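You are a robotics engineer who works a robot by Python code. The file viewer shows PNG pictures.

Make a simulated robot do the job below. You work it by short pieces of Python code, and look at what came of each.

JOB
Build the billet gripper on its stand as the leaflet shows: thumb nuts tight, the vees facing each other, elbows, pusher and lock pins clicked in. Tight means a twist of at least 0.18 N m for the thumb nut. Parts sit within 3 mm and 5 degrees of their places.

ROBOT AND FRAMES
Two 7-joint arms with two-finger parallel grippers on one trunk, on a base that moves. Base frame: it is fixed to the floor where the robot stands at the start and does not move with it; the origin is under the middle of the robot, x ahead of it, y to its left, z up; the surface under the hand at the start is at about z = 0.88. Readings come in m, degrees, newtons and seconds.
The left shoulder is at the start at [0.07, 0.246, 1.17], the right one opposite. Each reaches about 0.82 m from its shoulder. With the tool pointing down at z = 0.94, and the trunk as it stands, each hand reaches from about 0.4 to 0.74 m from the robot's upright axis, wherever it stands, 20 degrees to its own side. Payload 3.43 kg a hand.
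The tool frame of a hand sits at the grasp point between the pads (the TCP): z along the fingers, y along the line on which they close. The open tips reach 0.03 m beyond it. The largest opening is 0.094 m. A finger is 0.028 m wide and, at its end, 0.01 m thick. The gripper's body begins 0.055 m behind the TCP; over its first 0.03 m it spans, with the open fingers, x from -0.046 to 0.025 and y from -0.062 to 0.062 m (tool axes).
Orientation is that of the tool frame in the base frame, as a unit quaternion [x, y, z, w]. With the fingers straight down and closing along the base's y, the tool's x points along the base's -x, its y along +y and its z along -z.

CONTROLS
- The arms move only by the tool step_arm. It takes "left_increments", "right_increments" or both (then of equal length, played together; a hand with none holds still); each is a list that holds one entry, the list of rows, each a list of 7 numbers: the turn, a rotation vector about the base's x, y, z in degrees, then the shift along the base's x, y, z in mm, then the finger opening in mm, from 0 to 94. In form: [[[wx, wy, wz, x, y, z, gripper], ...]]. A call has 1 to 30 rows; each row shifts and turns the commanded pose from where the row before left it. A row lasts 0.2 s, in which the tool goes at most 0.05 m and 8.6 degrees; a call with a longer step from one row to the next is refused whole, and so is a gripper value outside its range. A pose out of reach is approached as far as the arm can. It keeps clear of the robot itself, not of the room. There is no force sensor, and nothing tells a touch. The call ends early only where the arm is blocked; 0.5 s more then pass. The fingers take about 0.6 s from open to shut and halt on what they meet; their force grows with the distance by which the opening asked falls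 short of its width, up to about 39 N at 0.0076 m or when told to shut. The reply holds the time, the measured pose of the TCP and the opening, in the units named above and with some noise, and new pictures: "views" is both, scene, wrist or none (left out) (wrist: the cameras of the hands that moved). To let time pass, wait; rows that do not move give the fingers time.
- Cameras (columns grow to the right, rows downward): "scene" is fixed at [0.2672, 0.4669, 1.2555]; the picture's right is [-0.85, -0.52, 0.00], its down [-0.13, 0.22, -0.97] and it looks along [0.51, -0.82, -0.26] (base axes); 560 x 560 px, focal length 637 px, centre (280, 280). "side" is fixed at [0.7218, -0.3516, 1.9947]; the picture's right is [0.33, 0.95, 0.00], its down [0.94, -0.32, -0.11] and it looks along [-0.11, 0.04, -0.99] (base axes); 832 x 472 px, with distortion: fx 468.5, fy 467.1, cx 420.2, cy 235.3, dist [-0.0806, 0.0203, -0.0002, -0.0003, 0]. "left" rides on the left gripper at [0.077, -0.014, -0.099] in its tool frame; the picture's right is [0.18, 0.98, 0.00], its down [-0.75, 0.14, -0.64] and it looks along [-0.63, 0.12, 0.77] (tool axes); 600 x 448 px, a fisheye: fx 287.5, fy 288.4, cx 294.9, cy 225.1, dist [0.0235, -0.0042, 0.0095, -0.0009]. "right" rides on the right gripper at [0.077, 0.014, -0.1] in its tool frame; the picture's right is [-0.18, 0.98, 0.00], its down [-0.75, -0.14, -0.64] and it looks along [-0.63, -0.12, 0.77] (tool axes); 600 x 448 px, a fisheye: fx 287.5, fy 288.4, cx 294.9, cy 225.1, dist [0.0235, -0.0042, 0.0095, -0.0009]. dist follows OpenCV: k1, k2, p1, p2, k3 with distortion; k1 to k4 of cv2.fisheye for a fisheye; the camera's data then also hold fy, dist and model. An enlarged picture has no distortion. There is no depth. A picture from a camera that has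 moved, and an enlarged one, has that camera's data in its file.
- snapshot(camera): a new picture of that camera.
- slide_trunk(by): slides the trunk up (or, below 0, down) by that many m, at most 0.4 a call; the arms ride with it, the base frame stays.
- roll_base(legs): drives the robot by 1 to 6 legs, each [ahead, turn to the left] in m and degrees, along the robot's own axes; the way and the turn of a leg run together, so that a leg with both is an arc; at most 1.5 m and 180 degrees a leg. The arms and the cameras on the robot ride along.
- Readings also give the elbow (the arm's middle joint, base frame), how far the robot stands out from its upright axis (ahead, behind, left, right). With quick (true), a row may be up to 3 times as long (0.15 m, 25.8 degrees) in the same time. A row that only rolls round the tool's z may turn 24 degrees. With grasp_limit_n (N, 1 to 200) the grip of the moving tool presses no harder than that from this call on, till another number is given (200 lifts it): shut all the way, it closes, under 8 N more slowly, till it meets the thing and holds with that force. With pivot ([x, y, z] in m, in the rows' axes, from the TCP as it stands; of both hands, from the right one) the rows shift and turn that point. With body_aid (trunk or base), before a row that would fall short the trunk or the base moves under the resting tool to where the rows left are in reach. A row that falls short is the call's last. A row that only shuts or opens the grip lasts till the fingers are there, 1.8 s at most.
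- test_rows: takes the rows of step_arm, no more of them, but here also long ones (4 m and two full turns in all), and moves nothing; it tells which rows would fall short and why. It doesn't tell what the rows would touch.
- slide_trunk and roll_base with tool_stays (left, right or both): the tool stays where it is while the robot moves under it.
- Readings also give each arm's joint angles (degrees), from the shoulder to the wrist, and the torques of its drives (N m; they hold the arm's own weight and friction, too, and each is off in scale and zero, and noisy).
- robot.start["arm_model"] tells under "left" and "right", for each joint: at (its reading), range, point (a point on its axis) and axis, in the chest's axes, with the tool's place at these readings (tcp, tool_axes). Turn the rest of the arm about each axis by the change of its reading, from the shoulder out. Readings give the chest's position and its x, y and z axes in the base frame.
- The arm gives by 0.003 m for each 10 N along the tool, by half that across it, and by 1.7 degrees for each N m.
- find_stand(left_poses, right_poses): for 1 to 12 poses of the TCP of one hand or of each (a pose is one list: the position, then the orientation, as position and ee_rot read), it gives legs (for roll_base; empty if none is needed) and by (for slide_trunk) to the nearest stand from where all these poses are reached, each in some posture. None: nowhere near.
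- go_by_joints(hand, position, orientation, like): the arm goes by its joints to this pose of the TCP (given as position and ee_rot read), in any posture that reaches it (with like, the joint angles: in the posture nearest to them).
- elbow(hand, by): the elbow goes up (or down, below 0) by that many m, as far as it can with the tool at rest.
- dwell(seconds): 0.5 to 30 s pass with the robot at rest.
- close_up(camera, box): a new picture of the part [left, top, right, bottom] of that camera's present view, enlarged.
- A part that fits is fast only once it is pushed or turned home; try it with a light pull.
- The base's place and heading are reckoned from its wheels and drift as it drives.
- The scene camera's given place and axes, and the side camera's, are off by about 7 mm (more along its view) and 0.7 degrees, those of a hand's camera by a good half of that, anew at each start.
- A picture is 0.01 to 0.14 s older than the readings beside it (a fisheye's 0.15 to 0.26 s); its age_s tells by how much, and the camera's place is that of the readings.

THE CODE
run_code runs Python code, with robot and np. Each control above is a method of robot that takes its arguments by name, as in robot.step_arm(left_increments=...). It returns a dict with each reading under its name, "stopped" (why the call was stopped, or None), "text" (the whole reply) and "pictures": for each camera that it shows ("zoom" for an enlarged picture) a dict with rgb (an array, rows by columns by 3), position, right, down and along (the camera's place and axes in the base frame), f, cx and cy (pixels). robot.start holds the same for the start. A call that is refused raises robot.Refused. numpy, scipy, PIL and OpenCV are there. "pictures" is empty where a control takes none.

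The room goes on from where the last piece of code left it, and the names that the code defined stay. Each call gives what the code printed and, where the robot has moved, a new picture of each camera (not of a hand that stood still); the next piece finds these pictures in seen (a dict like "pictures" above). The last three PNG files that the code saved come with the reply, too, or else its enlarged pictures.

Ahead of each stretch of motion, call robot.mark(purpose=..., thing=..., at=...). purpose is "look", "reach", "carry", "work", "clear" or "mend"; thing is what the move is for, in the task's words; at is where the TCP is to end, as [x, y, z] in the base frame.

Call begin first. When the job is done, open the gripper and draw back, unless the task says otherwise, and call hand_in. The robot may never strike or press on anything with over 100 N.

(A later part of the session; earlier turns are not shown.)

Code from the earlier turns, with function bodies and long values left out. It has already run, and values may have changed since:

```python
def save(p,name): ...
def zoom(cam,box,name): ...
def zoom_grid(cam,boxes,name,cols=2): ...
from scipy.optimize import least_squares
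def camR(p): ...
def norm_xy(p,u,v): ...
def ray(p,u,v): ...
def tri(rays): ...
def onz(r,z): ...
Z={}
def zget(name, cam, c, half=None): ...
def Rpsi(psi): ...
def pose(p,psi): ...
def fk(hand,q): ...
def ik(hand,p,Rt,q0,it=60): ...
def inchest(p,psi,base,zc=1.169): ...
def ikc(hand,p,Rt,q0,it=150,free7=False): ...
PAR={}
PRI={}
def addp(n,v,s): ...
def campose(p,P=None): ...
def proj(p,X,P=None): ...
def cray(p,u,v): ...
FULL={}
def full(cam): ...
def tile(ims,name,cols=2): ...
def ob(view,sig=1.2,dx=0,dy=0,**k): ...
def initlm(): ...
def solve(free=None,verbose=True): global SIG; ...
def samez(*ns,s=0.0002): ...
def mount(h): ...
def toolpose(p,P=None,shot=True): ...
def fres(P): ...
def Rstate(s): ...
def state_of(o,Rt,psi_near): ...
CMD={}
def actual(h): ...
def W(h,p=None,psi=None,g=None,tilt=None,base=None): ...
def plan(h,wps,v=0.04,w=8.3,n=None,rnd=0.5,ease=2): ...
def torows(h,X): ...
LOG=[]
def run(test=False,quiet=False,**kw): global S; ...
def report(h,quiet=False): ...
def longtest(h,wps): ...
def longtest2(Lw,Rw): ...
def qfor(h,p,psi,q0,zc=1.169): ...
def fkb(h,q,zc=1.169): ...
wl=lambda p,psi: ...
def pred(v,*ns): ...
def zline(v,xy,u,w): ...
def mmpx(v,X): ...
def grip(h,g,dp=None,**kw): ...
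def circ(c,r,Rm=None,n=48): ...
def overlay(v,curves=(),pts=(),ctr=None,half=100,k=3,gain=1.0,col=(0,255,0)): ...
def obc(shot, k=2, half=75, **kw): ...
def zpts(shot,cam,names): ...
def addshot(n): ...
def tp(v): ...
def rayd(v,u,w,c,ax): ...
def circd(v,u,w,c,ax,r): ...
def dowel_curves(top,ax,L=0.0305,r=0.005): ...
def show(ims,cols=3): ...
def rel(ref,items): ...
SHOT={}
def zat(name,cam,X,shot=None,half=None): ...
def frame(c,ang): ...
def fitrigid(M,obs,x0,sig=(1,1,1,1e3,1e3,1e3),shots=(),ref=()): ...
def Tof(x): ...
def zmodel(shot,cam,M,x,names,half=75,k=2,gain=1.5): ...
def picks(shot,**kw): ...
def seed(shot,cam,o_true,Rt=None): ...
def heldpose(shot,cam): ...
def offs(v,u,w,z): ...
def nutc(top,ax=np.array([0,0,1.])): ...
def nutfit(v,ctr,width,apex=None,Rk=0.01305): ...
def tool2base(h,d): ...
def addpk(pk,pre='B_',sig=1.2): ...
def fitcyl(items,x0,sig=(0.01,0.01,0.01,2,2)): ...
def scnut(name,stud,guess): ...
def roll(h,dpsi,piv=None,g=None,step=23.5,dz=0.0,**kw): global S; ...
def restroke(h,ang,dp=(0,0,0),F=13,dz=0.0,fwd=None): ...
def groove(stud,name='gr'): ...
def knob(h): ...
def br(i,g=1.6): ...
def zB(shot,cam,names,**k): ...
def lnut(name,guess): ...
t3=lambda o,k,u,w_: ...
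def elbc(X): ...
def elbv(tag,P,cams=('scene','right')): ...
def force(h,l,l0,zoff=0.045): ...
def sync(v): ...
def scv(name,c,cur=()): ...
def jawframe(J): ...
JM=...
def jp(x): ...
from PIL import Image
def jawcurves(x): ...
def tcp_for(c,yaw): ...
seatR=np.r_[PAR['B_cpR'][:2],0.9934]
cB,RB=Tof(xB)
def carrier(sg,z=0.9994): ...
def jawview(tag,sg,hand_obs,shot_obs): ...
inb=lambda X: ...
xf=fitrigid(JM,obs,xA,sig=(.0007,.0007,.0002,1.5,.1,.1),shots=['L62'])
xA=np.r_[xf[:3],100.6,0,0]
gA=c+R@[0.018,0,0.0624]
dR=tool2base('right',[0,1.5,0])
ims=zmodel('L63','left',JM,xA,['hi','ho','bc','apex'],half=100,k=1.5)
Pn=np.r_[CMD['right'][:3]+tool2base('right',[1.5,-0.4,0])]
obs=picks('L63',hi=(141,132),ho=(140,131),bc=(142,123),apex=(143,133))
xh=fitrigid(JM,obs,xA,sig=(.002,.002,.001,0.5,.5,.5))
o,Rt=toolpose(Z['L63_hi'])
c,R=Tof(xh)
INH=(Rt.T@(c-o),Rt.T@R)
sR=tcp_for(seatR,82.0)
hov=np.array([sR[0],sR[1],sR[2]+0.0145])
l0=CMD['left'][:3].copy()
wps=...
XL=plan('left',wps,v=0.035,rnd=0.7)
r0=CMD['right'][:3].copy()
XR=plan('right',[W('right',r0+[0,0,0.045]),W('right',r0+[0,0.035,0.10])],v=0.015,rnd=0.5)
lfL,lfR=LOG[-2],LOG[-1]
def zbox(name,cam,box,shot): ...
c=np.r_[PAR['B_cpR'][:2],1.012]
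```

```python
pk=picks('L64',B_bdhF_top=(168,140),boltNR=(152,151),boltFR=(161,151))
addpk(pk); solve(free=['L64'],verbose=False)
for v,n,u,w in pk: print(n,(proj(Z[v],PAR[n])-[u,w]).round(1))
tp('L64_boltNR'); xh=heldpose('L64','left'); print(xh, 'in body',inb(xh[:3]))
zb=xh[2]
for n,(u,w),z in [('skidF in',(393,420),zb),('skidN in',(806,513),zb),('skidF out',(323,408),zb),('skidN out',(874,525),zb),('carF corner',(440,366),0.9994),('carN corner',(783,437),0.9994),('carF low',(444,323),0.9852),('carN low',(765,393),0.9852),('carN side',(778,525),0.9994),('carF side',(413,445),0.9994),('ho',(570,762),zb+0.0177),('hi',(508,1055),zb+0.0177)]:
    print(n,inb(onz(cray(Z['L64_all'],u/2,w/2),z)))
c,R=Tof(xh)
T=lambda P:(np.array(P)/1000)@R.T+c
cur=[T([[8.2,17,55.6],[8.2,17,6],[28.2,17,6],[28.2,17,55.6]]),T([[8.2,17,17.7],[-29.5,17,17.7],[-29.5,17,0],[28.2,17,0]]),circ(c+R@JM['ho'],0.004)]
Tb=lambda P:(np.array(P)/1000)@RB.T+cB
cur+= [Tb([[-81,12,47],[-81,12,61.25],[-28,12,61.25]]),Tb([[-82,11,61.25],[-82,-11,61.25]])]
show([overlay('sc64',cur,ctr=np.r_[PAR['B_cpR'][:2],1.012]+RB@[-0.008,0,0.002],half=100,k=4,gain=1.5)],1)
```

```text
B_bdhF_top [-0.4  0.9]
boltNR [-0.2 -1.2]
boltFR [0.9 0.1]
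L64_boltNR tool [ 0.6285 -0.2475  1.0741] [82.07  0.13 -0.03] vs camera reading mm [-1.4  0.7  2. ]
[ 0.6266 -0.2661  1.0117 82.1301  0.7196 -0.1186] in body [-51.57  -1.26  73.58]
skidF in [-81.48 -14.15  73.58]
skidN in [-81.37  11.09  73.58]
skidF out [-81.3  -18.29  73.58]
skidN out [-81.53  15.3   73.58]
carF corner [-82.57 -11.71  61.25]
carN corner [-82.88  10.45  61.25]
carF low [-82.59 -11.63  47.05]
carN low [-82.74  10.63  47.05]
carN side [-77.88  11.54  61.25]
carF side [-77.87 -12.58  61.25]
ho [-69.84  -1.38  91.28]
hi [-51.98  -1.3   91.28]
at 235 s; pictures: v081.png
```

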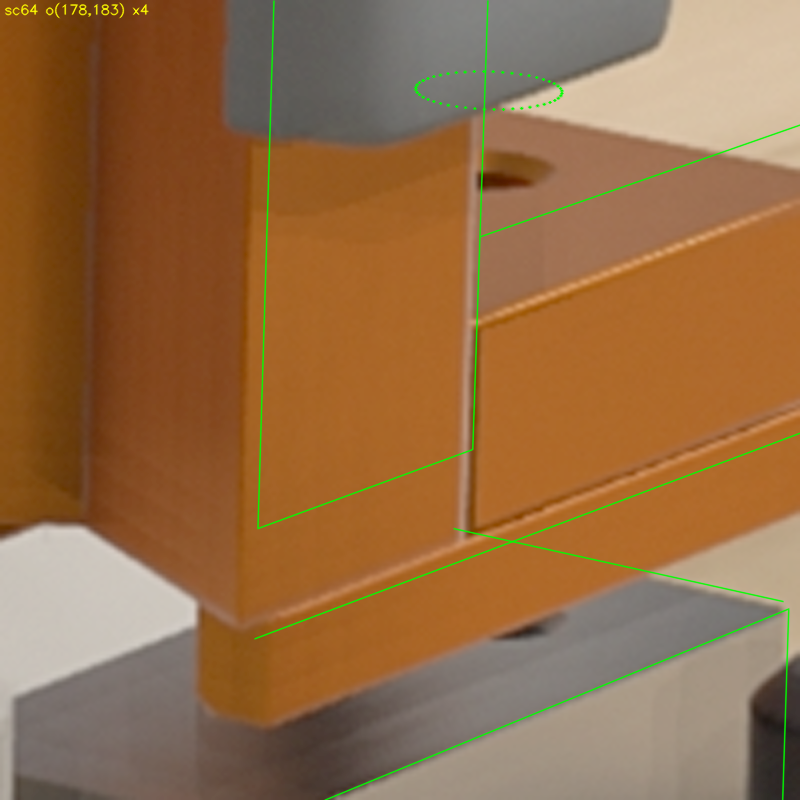

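```python
JM['kLt']=np.array([0.0082,0.017,0.0177]); JM['kLb']=np.array([0.0082,0.017,0.006])
JM['skL']=np.array([-0.0297,0.017,0.0]); JM['skR']=np.array([-0.0297,-0.017,0.0])
so=(178,183)
obs=[('sc64','ho',*t3(so,4,483,170)),('sc64','kLt',*t3(so,4,472,324)),('sc64','kLb',*t3(so,4,468,538)),('L64_all','ho',285,381),('L64_all','hi',254,527.5)]
o1=onz(cray(Z['L64_all'],285,381),1.025)
# keep the in-hand pose fixed: move the hand's shot in depth so that the scene picks fit
def fit_hand(shot,cam,scene_obs,refs):
    def res(y):
        PAR[shot]=y; x=heldpose(shot,cam); c,R=Tof(x); out=[y/PRI[shot][1]]
        for v,n,u,w in scene_obs: out.append((proj(Z[v],c+R@JM[n])-[u,w])/1.0)
        for v,n,u,w in refs: out.append((proj(Z[v],PAR[n])-[u,w])/1.2)
        return np.concatenate(out)
    s=least_squares(res,PAR[shot].copy(),x_scale=1e-3,loss='soft_l1',f_scale=2.); print(res(s.x)[6:].round(1)); return heldpose(shot,cam)
FULL['left']=full('left') if 'left' not in FULL else FULL['left']
xh=fit_hand('L64','left',obs[:3],pk); tp('L64_boltNR'); print(xh,inb(xh[:3]))
zb=xh[2]
for n,(u,w),z in [('skidF in',(393,420),zb),('skidN in',(806,513),zb),('skidF out',(323,408),zb),('skidN out',(874,525),zb),('carF corner',(440,366),0.9994),('carN corner',(783,437),0.9994),('carF low',(444,323),0.9852),('carN low',(765,393),0.9852),('carN side',(778,525),0.9994),('carF side',(413,445),0.9994),('ho',(570,762),zb+0.0177),('hi',(508,1055),zb+0.0177)]:
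    print(n,inb(onz(cray(Z['L64_all'],u/2,w/2),z)))
print(inb(PAR['B_cpR']),inb(PAR['B_chR']))
```

```text
[-0.4  0.1  0.  -0.6 -0.9 -1.  -4.2  3.9  4.  -0.5 -0.8 -1. ]
L64_boltNR tool [ 0.6282 -0.2464  1.0698] [82.07  0.02 -0.18] vs camera reading mm [-1.7  1.9 -2.4]
[ 0.6265 -0.2651  1.0074 82.1365  0.6033 -0.2705] [-50.58  -0.99  69.26]
skidF in [-80.46 -13.88  69.26]
skidN in [-80.38  11.36  69.26]
skidF out [-80.28 -18.02  69.26]
skidN out [-80.54  15.57  69.26]
carF corner [-82.34 -11.54  61.25]
carN corner [-82.66  10.06  61.25]
carF low [-82.33 -11.5   47.05]
carN low [-82.48  10.24  47.05]
carN side [-77.78  11.11  61.25]
carF side [-77.76 -12.39  61.25]
ho [-68.81  -1.05  86.96]
hi [-50.96  -0.98  86.96]
[-52.  -0.  68.] [-69.93  -0.35  61.27]
at 235 s; pictures: none, as the robot has not moved
```

```python
solve(free=['L64'],verbose=False); tp('L64_boltNR')
xj=fitrigid(JM,obs,xh,sig=(.003,.003,.003,0.5,.3,.3)); print(inb(xj[:3]))
zb=xj[2]
for n,(u,w),z in [('skidF in',(393,420),zb),('skidN in',(806,513),zb),('skidF out',(323,408),zb),('skidN out',(874,525),zb),('carF corner',(440,366),0.9994),('carN corner',(783,437),0.9994),('carF low',(444,323),0.9852),('carN low',(765,393),0.9852),('carN side',(778,525),0.9994),('carF side',(413,445),0.9994),('ho',(570,762),zb+0.0177),('hi',(508,1055),zb+0.0177)]:
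    print(n,inb(onz(cray(Z['L64_all'],u/2,w/2),z)))
```

```text
L64_boltNR tool [ 0.6285 -0.2475  1.0741] [82.07  0.13 -0.03] vs camera reading mm [-1.4  0.7  2. ]
fit [ 0.6264 -0.2647  1.0074] [82.37  0.54 -0.28] +- [0.1 0.1 0.1] [0.28 0.27 0.29]
 res [-1.2, 0.3, -0.1, -0.2, -1.0, -0.7, 0.2, 0.8, 1.1, -1.7]
[-50.2   -0.85  69.29]
skidF in [-80.62 -14.12  69.29]
skidN in [-80.52  11.8   69.29]
skidF out [-80.44 -18.38  69.29]
skidN out [-80.68  16.12  69.29]
carF corner [-82.57 -11.71  61.25]
carN corner [-82.88  10.45  61.25]
carF low [-82.59 -11.63  47.05]
carN low [-82.74  10.63  47.05]
carN side [-77.88  11.54  61.25]
carF side [-77.87 -12.58  61.25]
ho [-68.52  -0.96  86.99]
hi [-50.13  -0.88  86.99]
at 235 s; pictures: none, as the robot has not moved
```

```python
d=RB@np.array([-1.8,0.6,0])/1000
p0=CMD['left'][:3].copy()
X=plan('left',[W('left',p0+d+[0,0,-0.0055],psi=81.9,tilt=[-0.15,0.05])],n=2)
run(left=X); lfL=LOG[-1]
seed('L65','left',np.array([0.6285,-0.2475,1.0741])+d+[0,0,-0.0055])
show(zB('L65','left',['B_bdhF_top','boltNR','boltFR'],half=100,k=1.5),4)
zbox('L65_all','left',[250,45,365,160],'L65')
Image.fromarray(overlay('L65_all',k=2,gain=1.4)).save('a1.png')
c=np.r_[PAR['B_cpR'][:2],1.012]
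show([scv('sc65',c+RB@[-0.008,0,0.002],carrier(-1))],1)
```

```text
left t 235.9 act [ 0.6276 -0.2506  1.0685] [82.1   0.05 -0.14] act-cmd mm [ 1.1 -1.9  3.9] [ 0.2   0.2  -0.19] read-act [ 0.6  1.4 -1.3] gap 0.0332 
   q [123.3, 31.6, 69.0, 107.8, 87.0, 96.0, -58.1] tau [13.35, 0.0, 8.76, -3.94, -0.09, -0.1, -0.07] trunk [-0.749, 0.091]
at 236 s; pictures: scene, left, side, v082.png, a1.png, v083.png
```

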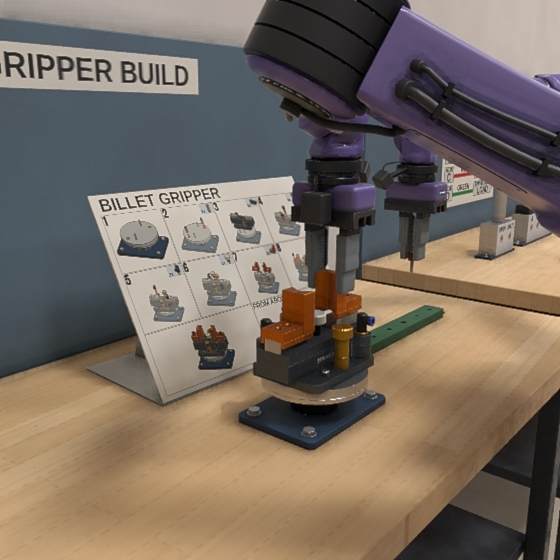

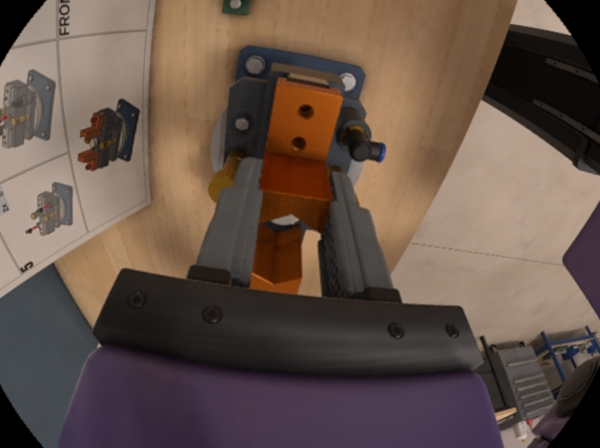

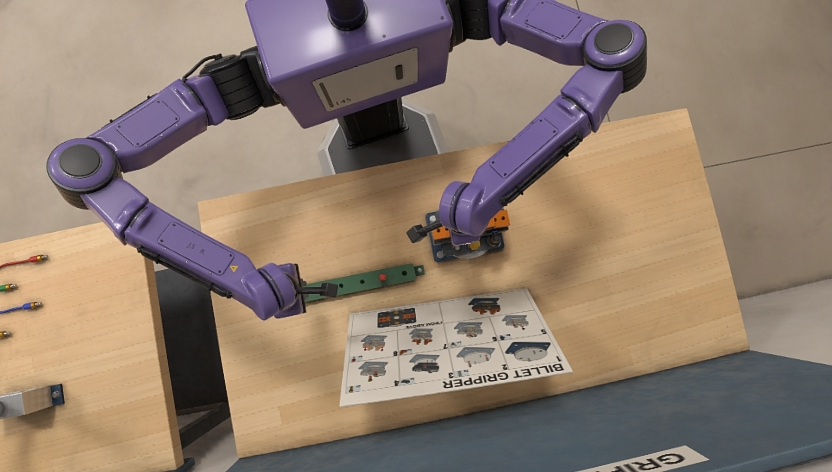

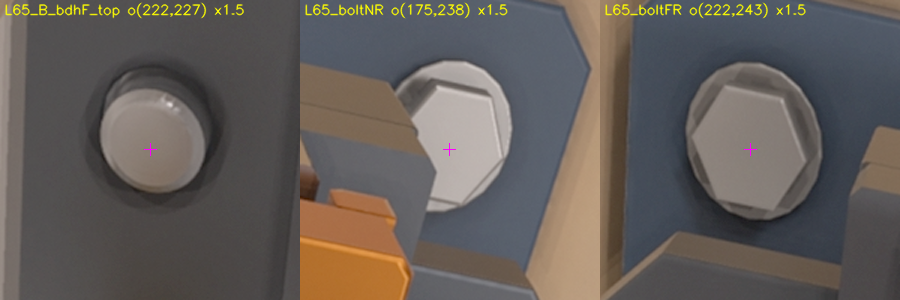

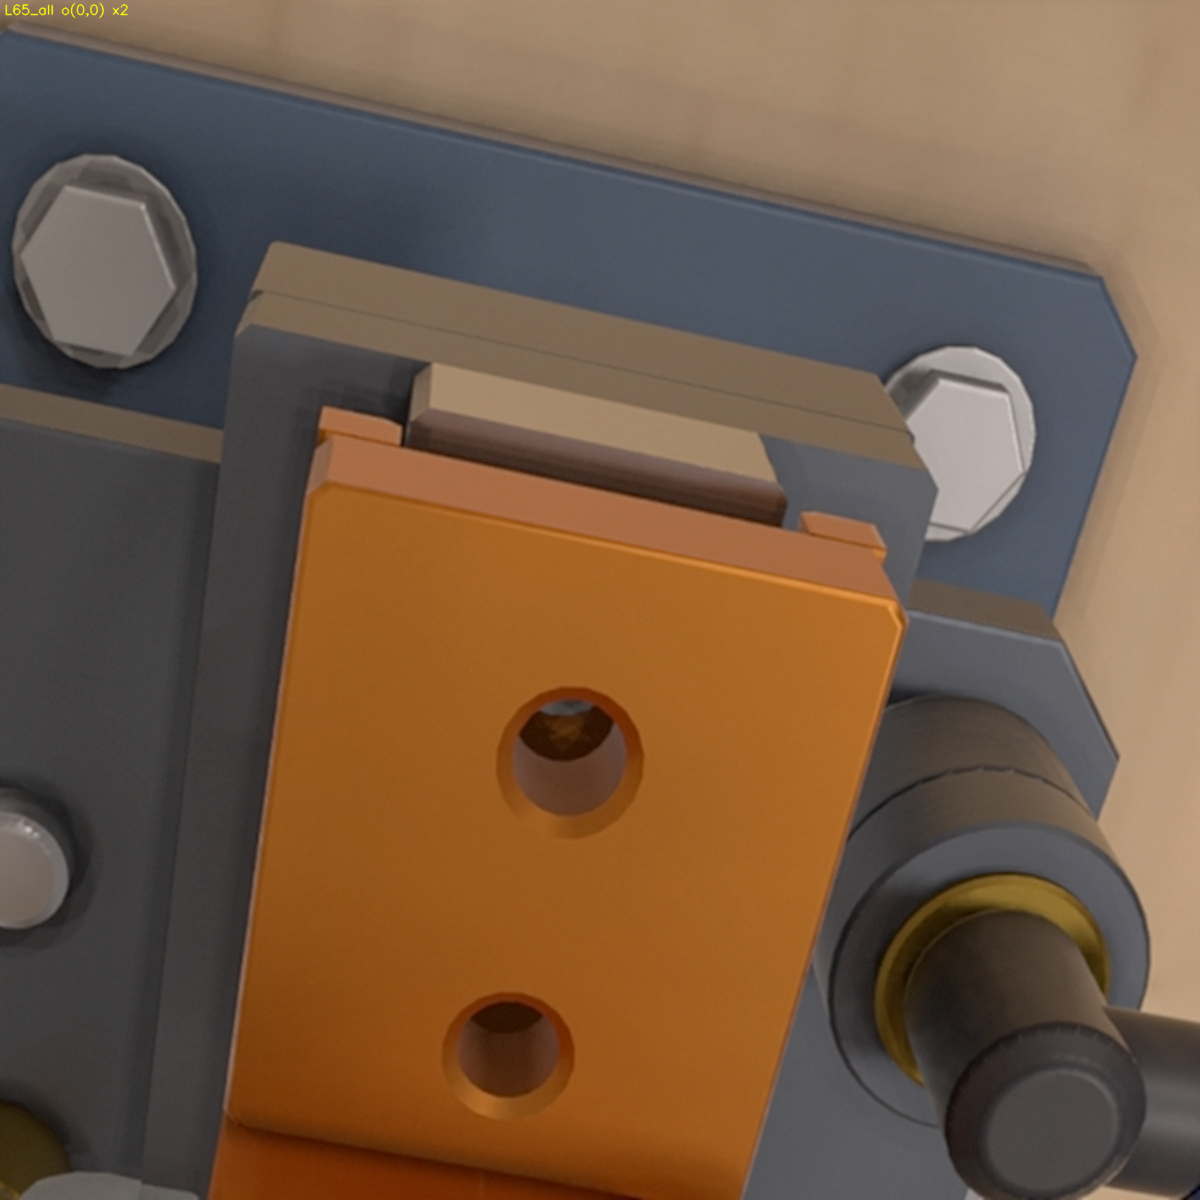

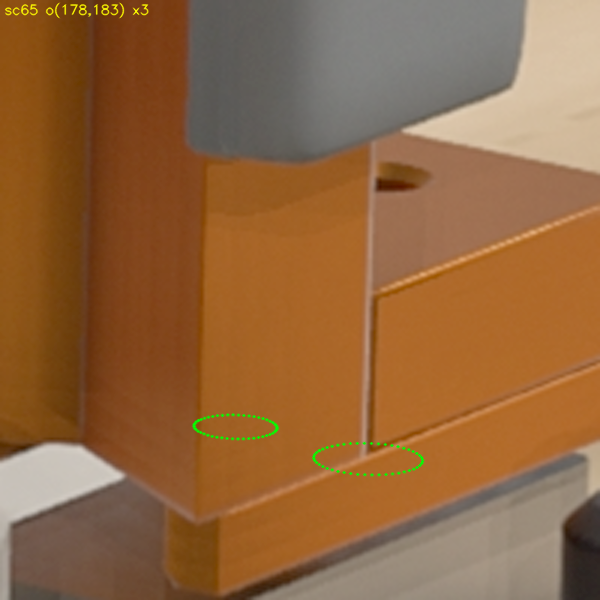

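```python
pk=picks('L65',B_bdhF_top=(152,143),boltNR=(148,145),boltFR=(150,147))
addpk(pk); solve(free=['L65'],verbose=False); tp('L65_boltNR')
obs=[('sc65','ho',*t3(so,3,378,177)),('sc65','kLt',*t3(so,3,371,293)),('sc65','kLb',*t3(so,3,368,454)),('L65_all','ho',285,381),('L65_all','hi',254,527.5)]
xj=fitrigid(JM,obs,xj-[0,0,0.004,0,0,0],sig=(.003,.003,.003,0.5,.3,.3)); print(inb(xj[:3]))
zb=xj[2]
for n,(u,w),z in [('skidF in',(393,420),zb),('skidN in',(806,513),zb),('skidF out',(323,408),zb),('skidN out',(874,525),zb),('carF corner',(426,409),0.9994),('carN corner',(778,481),0.9994),('carF low',(431,363),0.9852),('carN low',(759,433),0.9852),('carN side',(782,525),0.9994),('carF side',(405,445),0.9994),('ho',(570,762),zb+0.0177),('hi',(508,1055),zb+0.0177)]:
    print(n,inb(onz(cray(Z['L65_all'],u/2,w/2),z)))
```

```text
L65_boltNR tool [ 0.6277 -0.249   1.0697] [82.06  0.07 -0.11] vs camera reading mm [0.  1.6 1.2]
fit [ 0.6257 -0.2664  1.0034] [82.38  0.52 -0.29] +- [0.1 0.1 0.1] [0.27 0.27 0.29]
 res [-0.7, 0.2, 0.1, 0.1, -0.7, -0.7, -0.1, 0.8, 0.9, -1.3]
[-51.96  -0.41  65.25]
skidF in [-82.35 -13.65  65.25]
skidN in [-82.25  12.21  65.25]
skidF out [-82.17 -17.89  65.25]
skidN out [-82.42  16.52  65.25]
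carF corner [-82.55 -11.74  61.25]
carN corner [-82.88  10.63  61.25]
carF low [-82.55 -11.68  47.05]
carN low [-82.75  10.71  47.05]
carN side [-80.5   11.57  61.25]
carF side [-80.34 -12.66  61.25]
ho [-70.28  -0.5   82.95]
hi [-51.94  -0.42  82.95]
at 236 s; pictures: none, as the robot has not moved
```

```python
d=RB@np.array([0.0,0.1,0])/1000
p0=CMD['left'][:3].copy()
X=np.array([W('left',p0+d+[0,0,-z]) for z in (0.0025,0.006,0.009,0.012)])
run(left=X); print(force('left',LOG[-1],lfL))
show([scv('sc66',np.r_[PAR['B_cpR'][:2],1.012]+RB@[-0.008,0,0.002],carrier(-1))],1)
seed('L66','left',np.array([0.6277,-0.249,1.0593]))
zbox('L66_all','left',[250,45,365,160],'L66')
Image.fromarray(overlay('L66_all',k=1.5,gain=1.4)).save('a1.png')
```

```text
left t 237.1 act [ 0.6288 -0.2498  1.0581] [82.03 -0.03 -0.04] act-cmd mm [ 2.4 -1.1  5.5] [ 0.13  0.12 -0.09] read-act [ 0.   0.3 -0.7] gap 0.0332 
   q [122.1, 31.4, 68.6, 107.9, 86.5, 94.8, -57.4] tau [10.73, -0.88, 7.15, -3.66, -0.11, -0.42, -0.13] trunk [-0.749, 0.091]
[ 0.7 -1.6 -6.5]
at 237 s; pictures: scene, left, side, v084.png, a1.png
```

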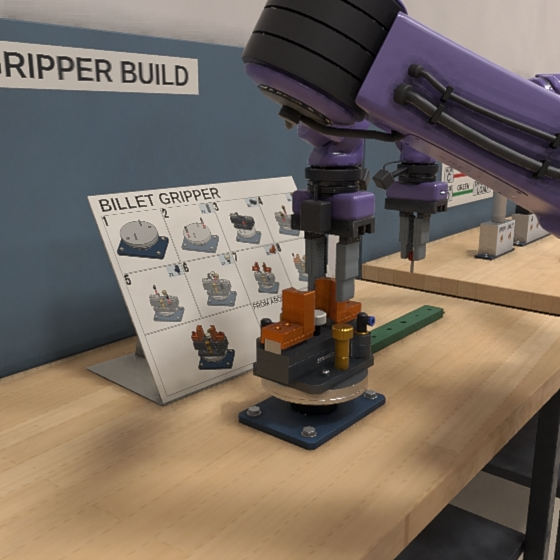

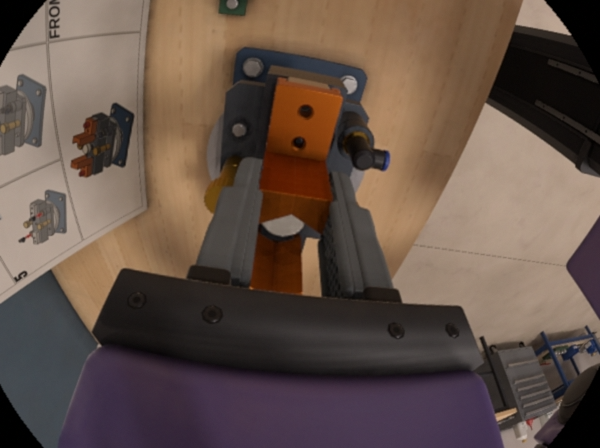

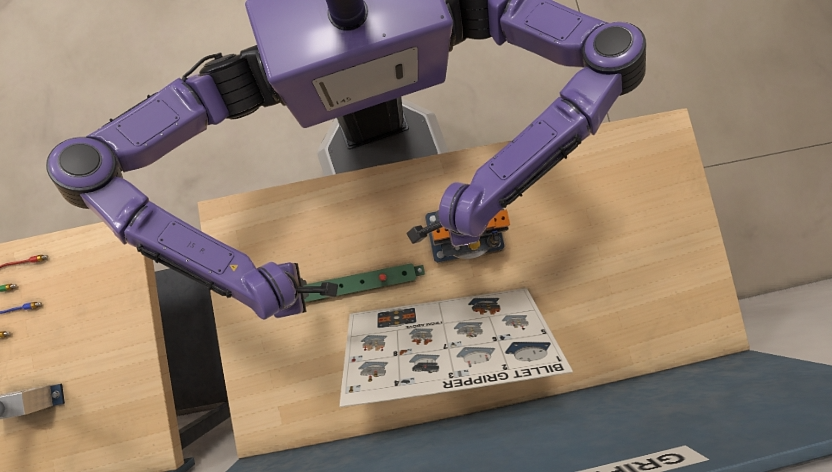

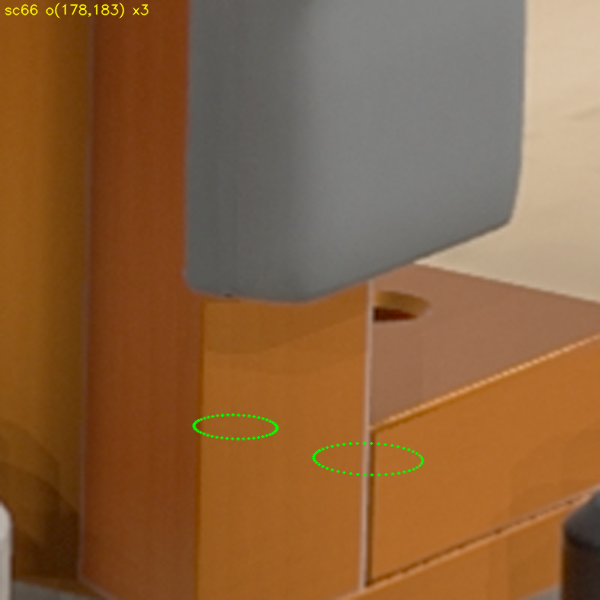

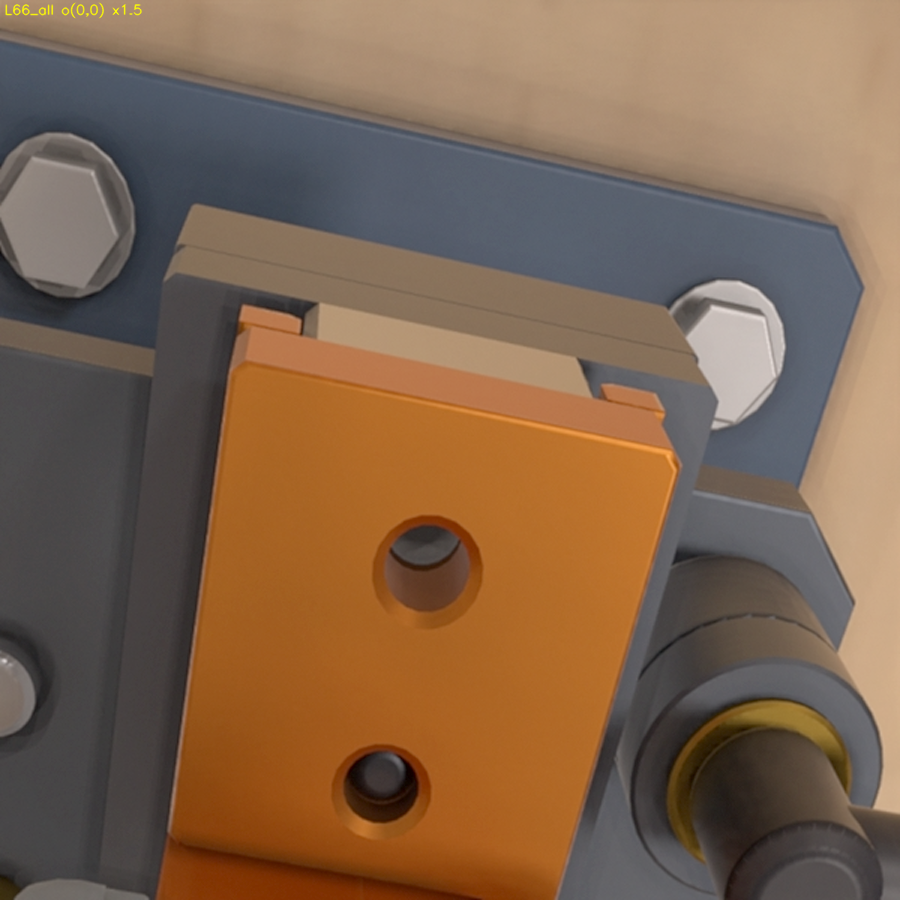

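```python
seed('R66','right',CMD['right'][:3])
o=CMD['right'][:3]
def pincurves(o,Rt,xy,ztop=0.0181):
    c=lambda z:o+Rt@np.array([xy[0]/1000,xy[1]/1000,z])
    return [circ(c(ztop),0.0052),circ(c(ztop+0.0022),0.0075),circ(c(ztop+0.0142),0.0075),circ(c(ztop+0.0355),0.003)]
zat('R66_p','right',o-[0,0,0.035],'R66'); ot,Rt=toolpose(Z['R66_p'])
offs('R63_p',*t3((98,109),1.5,303,413),0.9393-0.0181)
Image.fromarray(overlay('R66_p',pincurves(ot,Rt,(0.3,-0.4)),ctr=o-[0,0,0.035],half=180,k=3,gain=1.5)).save('a1.png')
print(mmpx('sc64p',o-[0,0,0.04])/3)
l0=CMD['left']
Lw=[W('left',l0[:3]+[0,0.01,0.05],g=48),W('left',[0.68,0.14,1.12],g=48)]
Rw=[W('right',[0.64,-0.5,1.10]),W('right',[0.6266,-0.284,1.105]),W('right',[0.6266,-0.284,1.035])]
longtest2(Lw,Rw)
```

```text
R63_p offset base mm [-0.4  0.9  0. ] tool [ 0.9 -0.5  0. ] tool z 0.9393 mm/px 0.084
0.0973098414222711
every row is in reach
at 237 s; pictures: scene, side, a1.png
```

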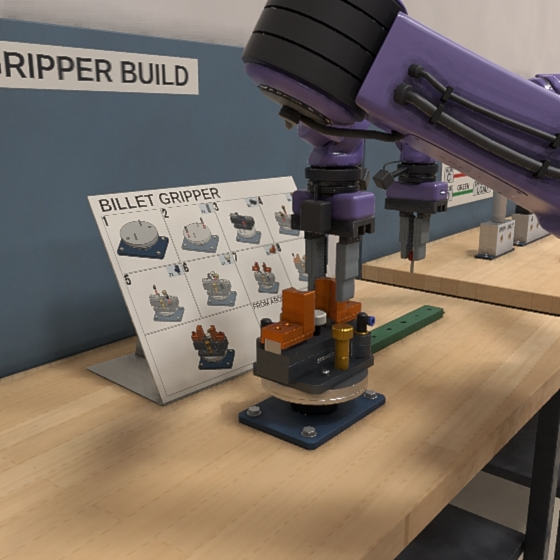

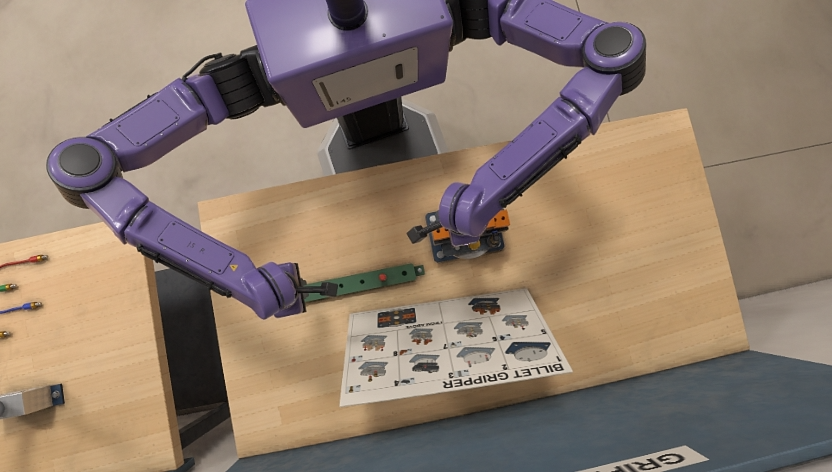

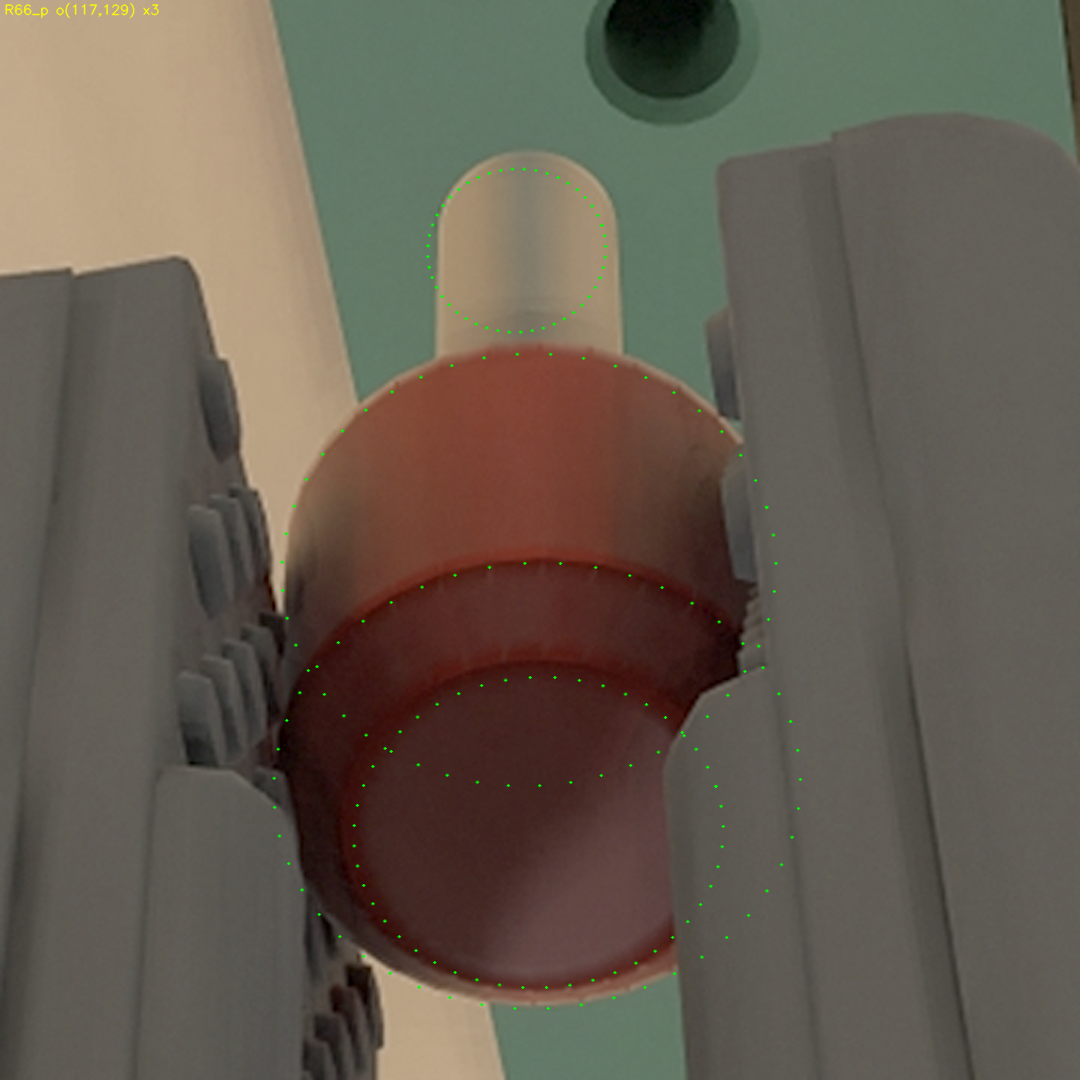

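```python
l0=CMD['left'].copy()
up=l0[:3]+[0.002,0.012,0.045]
robot.mark(purpose='clear',thing='second vee jaw',at=(up+[0,0,0.004]).round(4).tolist())
X=np.array([W('left',l0[:3]+[0,0,0.001],g=40),W('left',l0[:3]+[0,0,0.002],g=48),W('left',l0[:3]+[0,0,0.010],g=48),W('left',l0[:3]+[0,0.002,0.028],g=48),W('left',up,g=48)])
run(left=X,quiet=True)
hR=np.r_[PAR['B_chR'][:2],1.0108]; hR[:2]=(cB+RB@[-0.0701,-0.0005,0])[:2]
tgt=hR-tool2base('right',[0.8,-0.2,0]); tgt[2]=1.0431
print(hR,tgt)
robot.mark(purpose='carry',thing='first lock pin',at=tgt.round(4).tolist())
hov=np.r_[tgt[:2]+[0.0035,0.0007],1.072]
XR=plan('right',[W('right',[0.640,-0.48,1.098]),W('right',np.r_[hov[:2],1.10]),W('right',hov)],v=0.035,rnd=0.7)
XL=plan('left',[W('left',[0.645,-0.12,1.12],tilt=[0,0]),W('left',[0.68,0.14,1.12],tilt=[0,0])],v=0.042,rnd=1.0)
print(len(XL),len(XR)); n=min(len(XL),len(XR)); print((XL[:n,1]-XR[:n,1]).round(3))
run(left=XL,right=XR); lfR=LOG[-1]
def pinview(tag,h,dz):
    seed('R'+tag,'right',CMD['right'][:3]-OFFR)
    zat('R'+tag+'_p','right',h+[0,0,dz],'R'+tag)
    im1=overlay('R'+tag+'_p',[circ(h,0.0042)],ctr=h+[0,0,dz],half=100,k=3,gain=1.5)
    zat('sc'+tag,'scene',h+[0,0,dz])
    im2=overlay('sc'+tag,[circ(h,0.0042)],ctr=h+[0,0,dz],half=100,k=3,gain=1.5)
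    show([im1,im2],2)
OFFR=np.array([0.0035,0.0007,0])
pinview('67',hR,0.006)
```

```text
[ 0.6232 -0.2844  1.0108] [ 0.6233 -0.2852  1.0431]
12 13
[0.363 0.368 0.377 0.385 0.393 0.4   0.406 0.412 0.417 0.423 0.417 0.424]
left t 242.6 act [0.6819 0.1396 1.1229] [81.96 -0.02 -0.14] act-cmd mm [ 1.9 -0.4  2.9] [ 0.06 -0.02 -0.14] read-act [-0.5  0.9 -1.6] gap 0.0482 
   q [145.4, 67.4, 42.9, 86.8, 67.6, 119.2, -126.0] tau [11.38, -9.39, 9.13, -2.72, -0.07, -0.03, -0.07] trunk [-0.749, 0.091]
right t 242.6 act [ 0.624  -0.2831  1.0722] [261.89   0.17  -0.01] act-cmd mm [-2.8  1.4  0.2] [-0.11  0.17 -0.01] read-act [-0.7 -1.2  1.9] gap 0.0136 
   q [128.0, 8.3, 65.7, 93.1, 102.6, 88.0, -37.4] tau [20.98, 2.94, 4.79, -4.37, 0.05, 0.07, 0.03] trunk [-0.749, 0.091]
at 243 s; pictures: scene, right, left, side, v085.png
```

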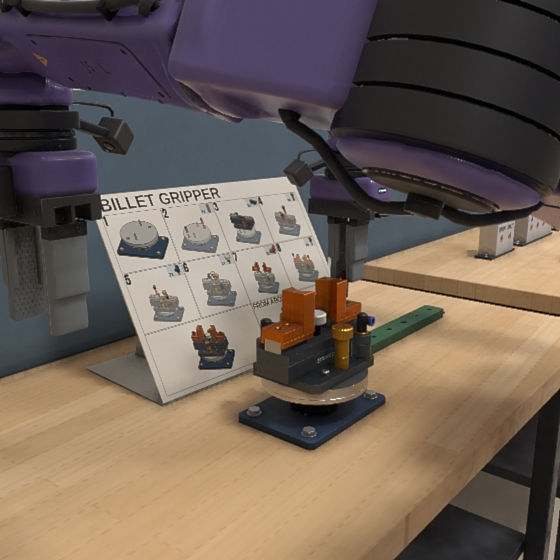

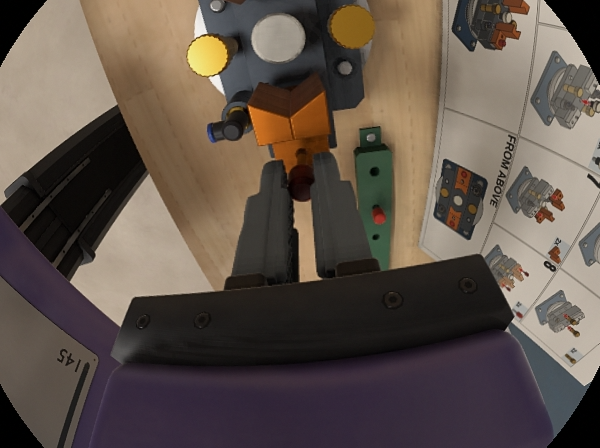

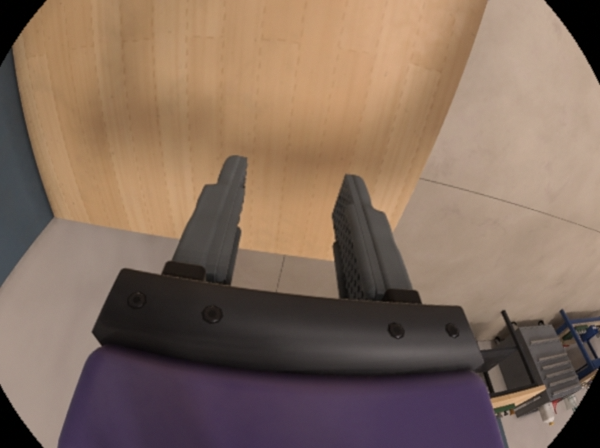

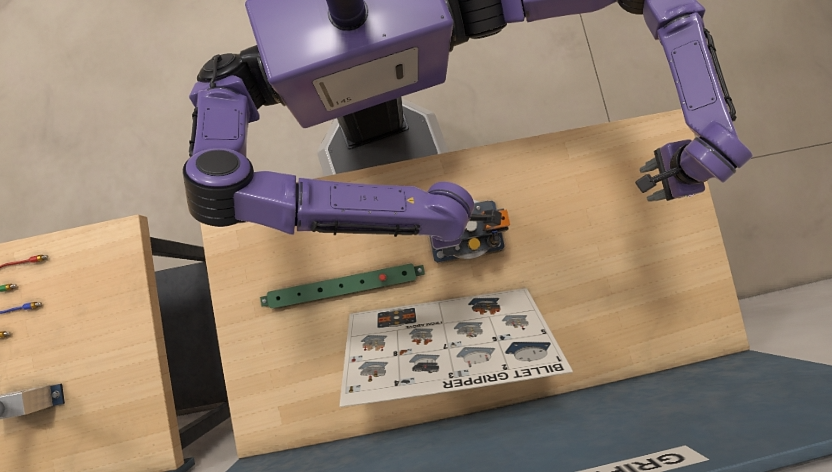

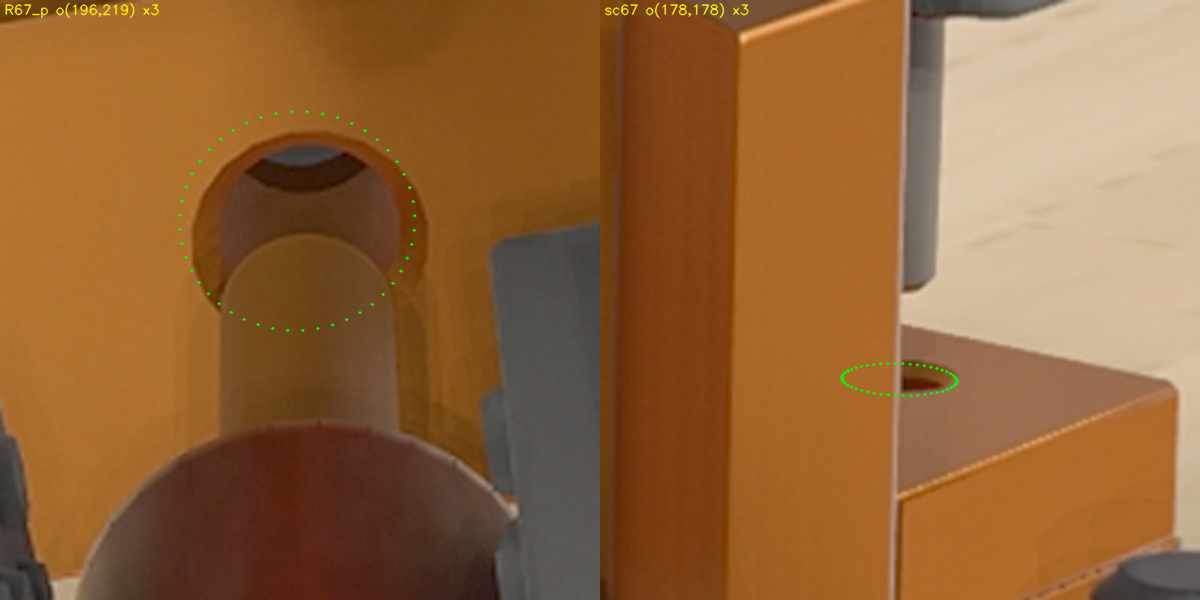

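```python
ro=(196,219); so=(178,178)
Xp=rel(hR,[('R67_p',t3(ro,3,310,241),t3(ro,3,308,316)),('sc67',t3(so,3,300,376),t3(so,3,294,275))])
print('in body',((Xp-hR)@RB*1000).round(2))
```

```text
rel mm [0.2 1.1 8. ] miss [0.03 0.03]
in body [ 1.08 -0.    7.97]
at 243 s; pictures: none, as the robot has not moved
```

```python
d=RB@np.array([-1.1,0,0])/1000
p0=CMD['right'][:3].copy()
X=np.array([W('right',p0+d+[0,0,-z]) for z in (0.002,0.005,0.009,0.013)])
run(right=X); F=force('right',LOG[-1],lfR); print(F)
if F[2]>-6:
    X=np.array([W('right',p0+d+[0,0,-z]) for z in (0.017,0.022,0.026)])
    run(right=X); F=force('right',LOG[-1],lfR); print(F)
    if F[2]>-14:
        robot.mark(purpose='work',thing='first lock pin',at=tgt.round(4).tolist())
        X=np.array([W('right',p0+d+[0,0,-z]) for z in (0.029,0.032,0.035)])
        run(right=X); F=force('right',LOG[-1],lfR); print(F)
pinview('68',hR,0.006)
```

```text
right t 243.8 act [ 0.6233 -0.2833  1.0606] [261.99   0.16   0.19] act-cmd mm [-3.4  2.3  1.6] [-0.01  0.16  0.19] read-act [-0.5 -2.6  0.7] gap 0.0136 
   q [126.8, 8.4, 65.1, 93.9, 102.0, 86.3, -36.2] tau [20.47, 2.37, 4.29, -4.51, -0.16, -0.26, 0.07] trunk [-0.749, 0.091]
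[ 1.3  1.  -2.4]
right t 244.8 act [ 0.6238 -0.2845  1.0507] [262.01   0.35  -0.05] act-cmd mm [-2.9  1.1  4.7] [ 0.01  0.35 -0.05] read-act [-1.3 -1.4  1.3] gap 0.0136 
   q [125.8, 8.6, 64.7, 94.5, 101.4, 84.9, -35.2] tau [16.85, 2.32, 2.56, -2.58, -0.33, 0.15, 0.0] trunk [-0.749, 0.091]
[ 1.  -1.3 -7.9]
right t 245.7 act [ 0.6241 -0.2841  1.0439] [261.96   0.24  -0.19] act-cmd mm [-2.6  1.5  6.9] [-0.04  0.24 -0.19] read-act [-1.5 -1.7  0.4] gap 0.0136 
   q [125.0, 8.1, 64.4, 94.3, 101.0, 84.3, -34.8] tau [13.17, 0.58, 1.77, -1.55, -0.23, -0.73, 0.01] trunk [-0.749, 0.091]
[  2.1   3.6 -16.6]
at 246 s; pictures: scene, right, side, v086.png
```

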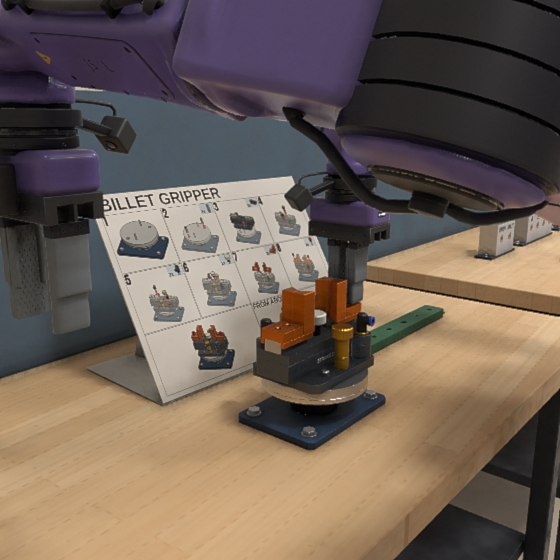

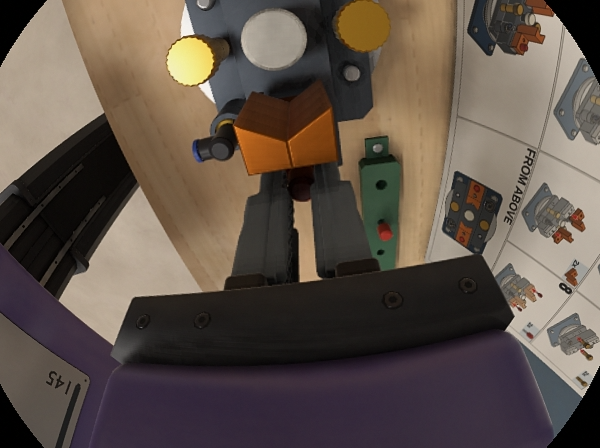

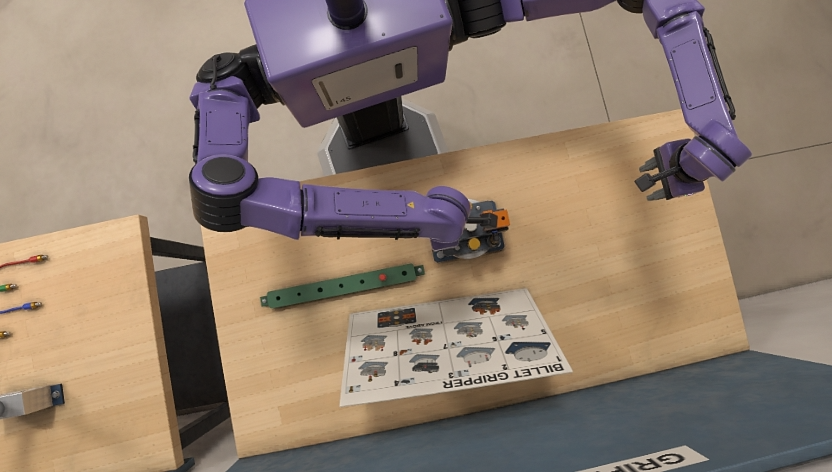

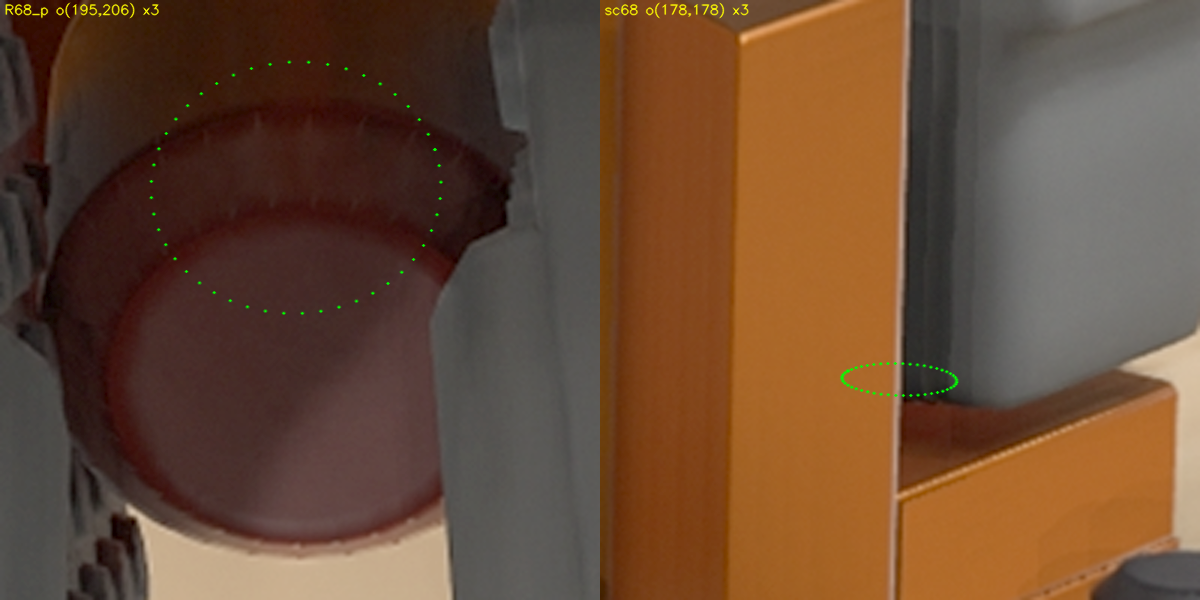

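```python
p1=CMD['right'][:3].copy()
X=np.array([W('right',p1+[0,0,z]) for z in (0.004,0.008)])
run(right=X); print(force('right',LOG[-1],lfR))
pinview('69',hR,0.006)
```

```text
right t 246.4 act [ 0.6236 -0.2832  1.0446] [262.11   0.1    0.19] act-cmd mm [-3.1  2.3 -0.4] [0.11 0.1  0.19] read-act [-0.8 -2.6 -0.2] gap 0.0136 
   q [125.2, 8.4, 64.5, 94.6, 101.0, 84.5, -34.8] tau [22.65, 3.07, 4.71, -4.74, -0.24, -0.04, -0.02] trunk [-0.749, 0.091]
[ 1.2 -0.4  1.2]
at 246 s; pictures: scene, side, v087.png
```

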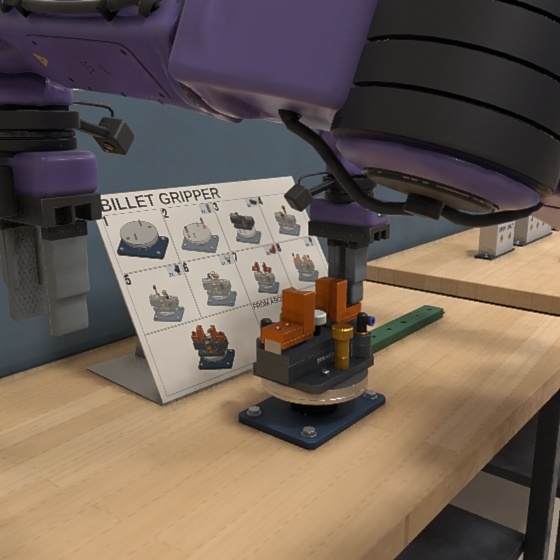

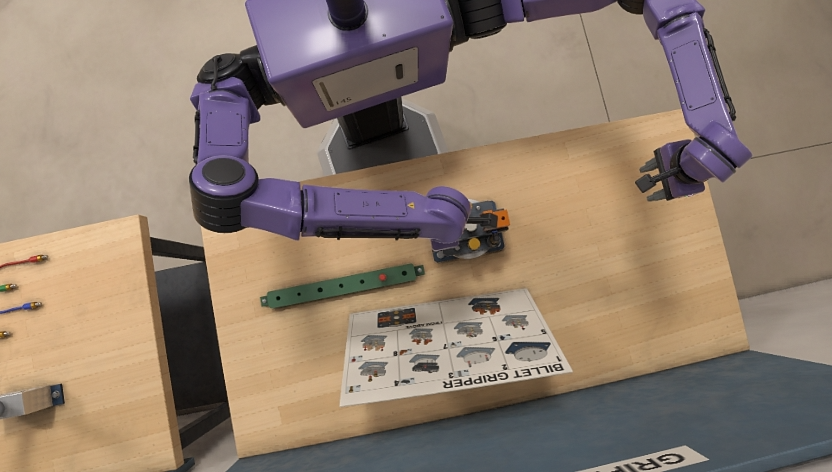

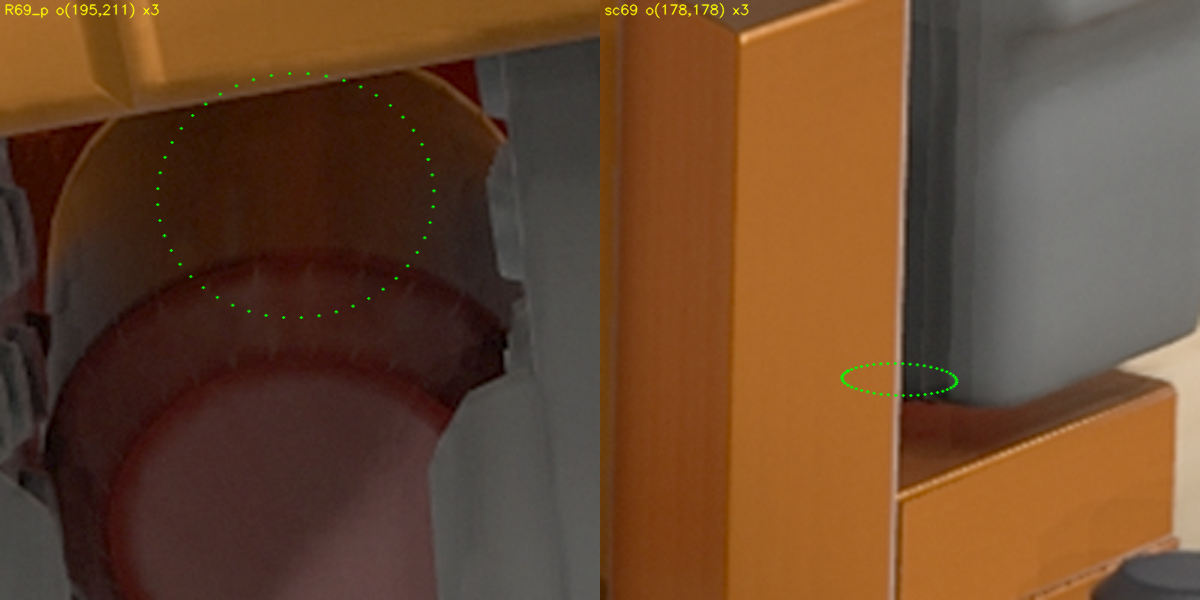

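```python
run(right=np.array([W('right',p1+[0,0,0.0091])])); print(force('right',LOG[-1],lfR))
pinview('70',hR,0.006)
```

```text
right t 246.9 act [ 0.6237 -0.2828  1.0436] [261.94   0.07   0.33] act-cmd mm [-3.   2.8 -2.5] [-0.06  0.07  0.33] read-act [-0.8 -2.8  0.8] gap 0.0136 
   q [125.2, 8.1, 64.5, 94.3, 101.1, 84.8, -34.9] tau [25.28, 3.34, 5.93, -6.45, -0.41, -0.67, 0.03] trunk [-0.749, 0.091]
[3.  2.  4.7]
at 247 s; pictures: scene, side, v088.png
```

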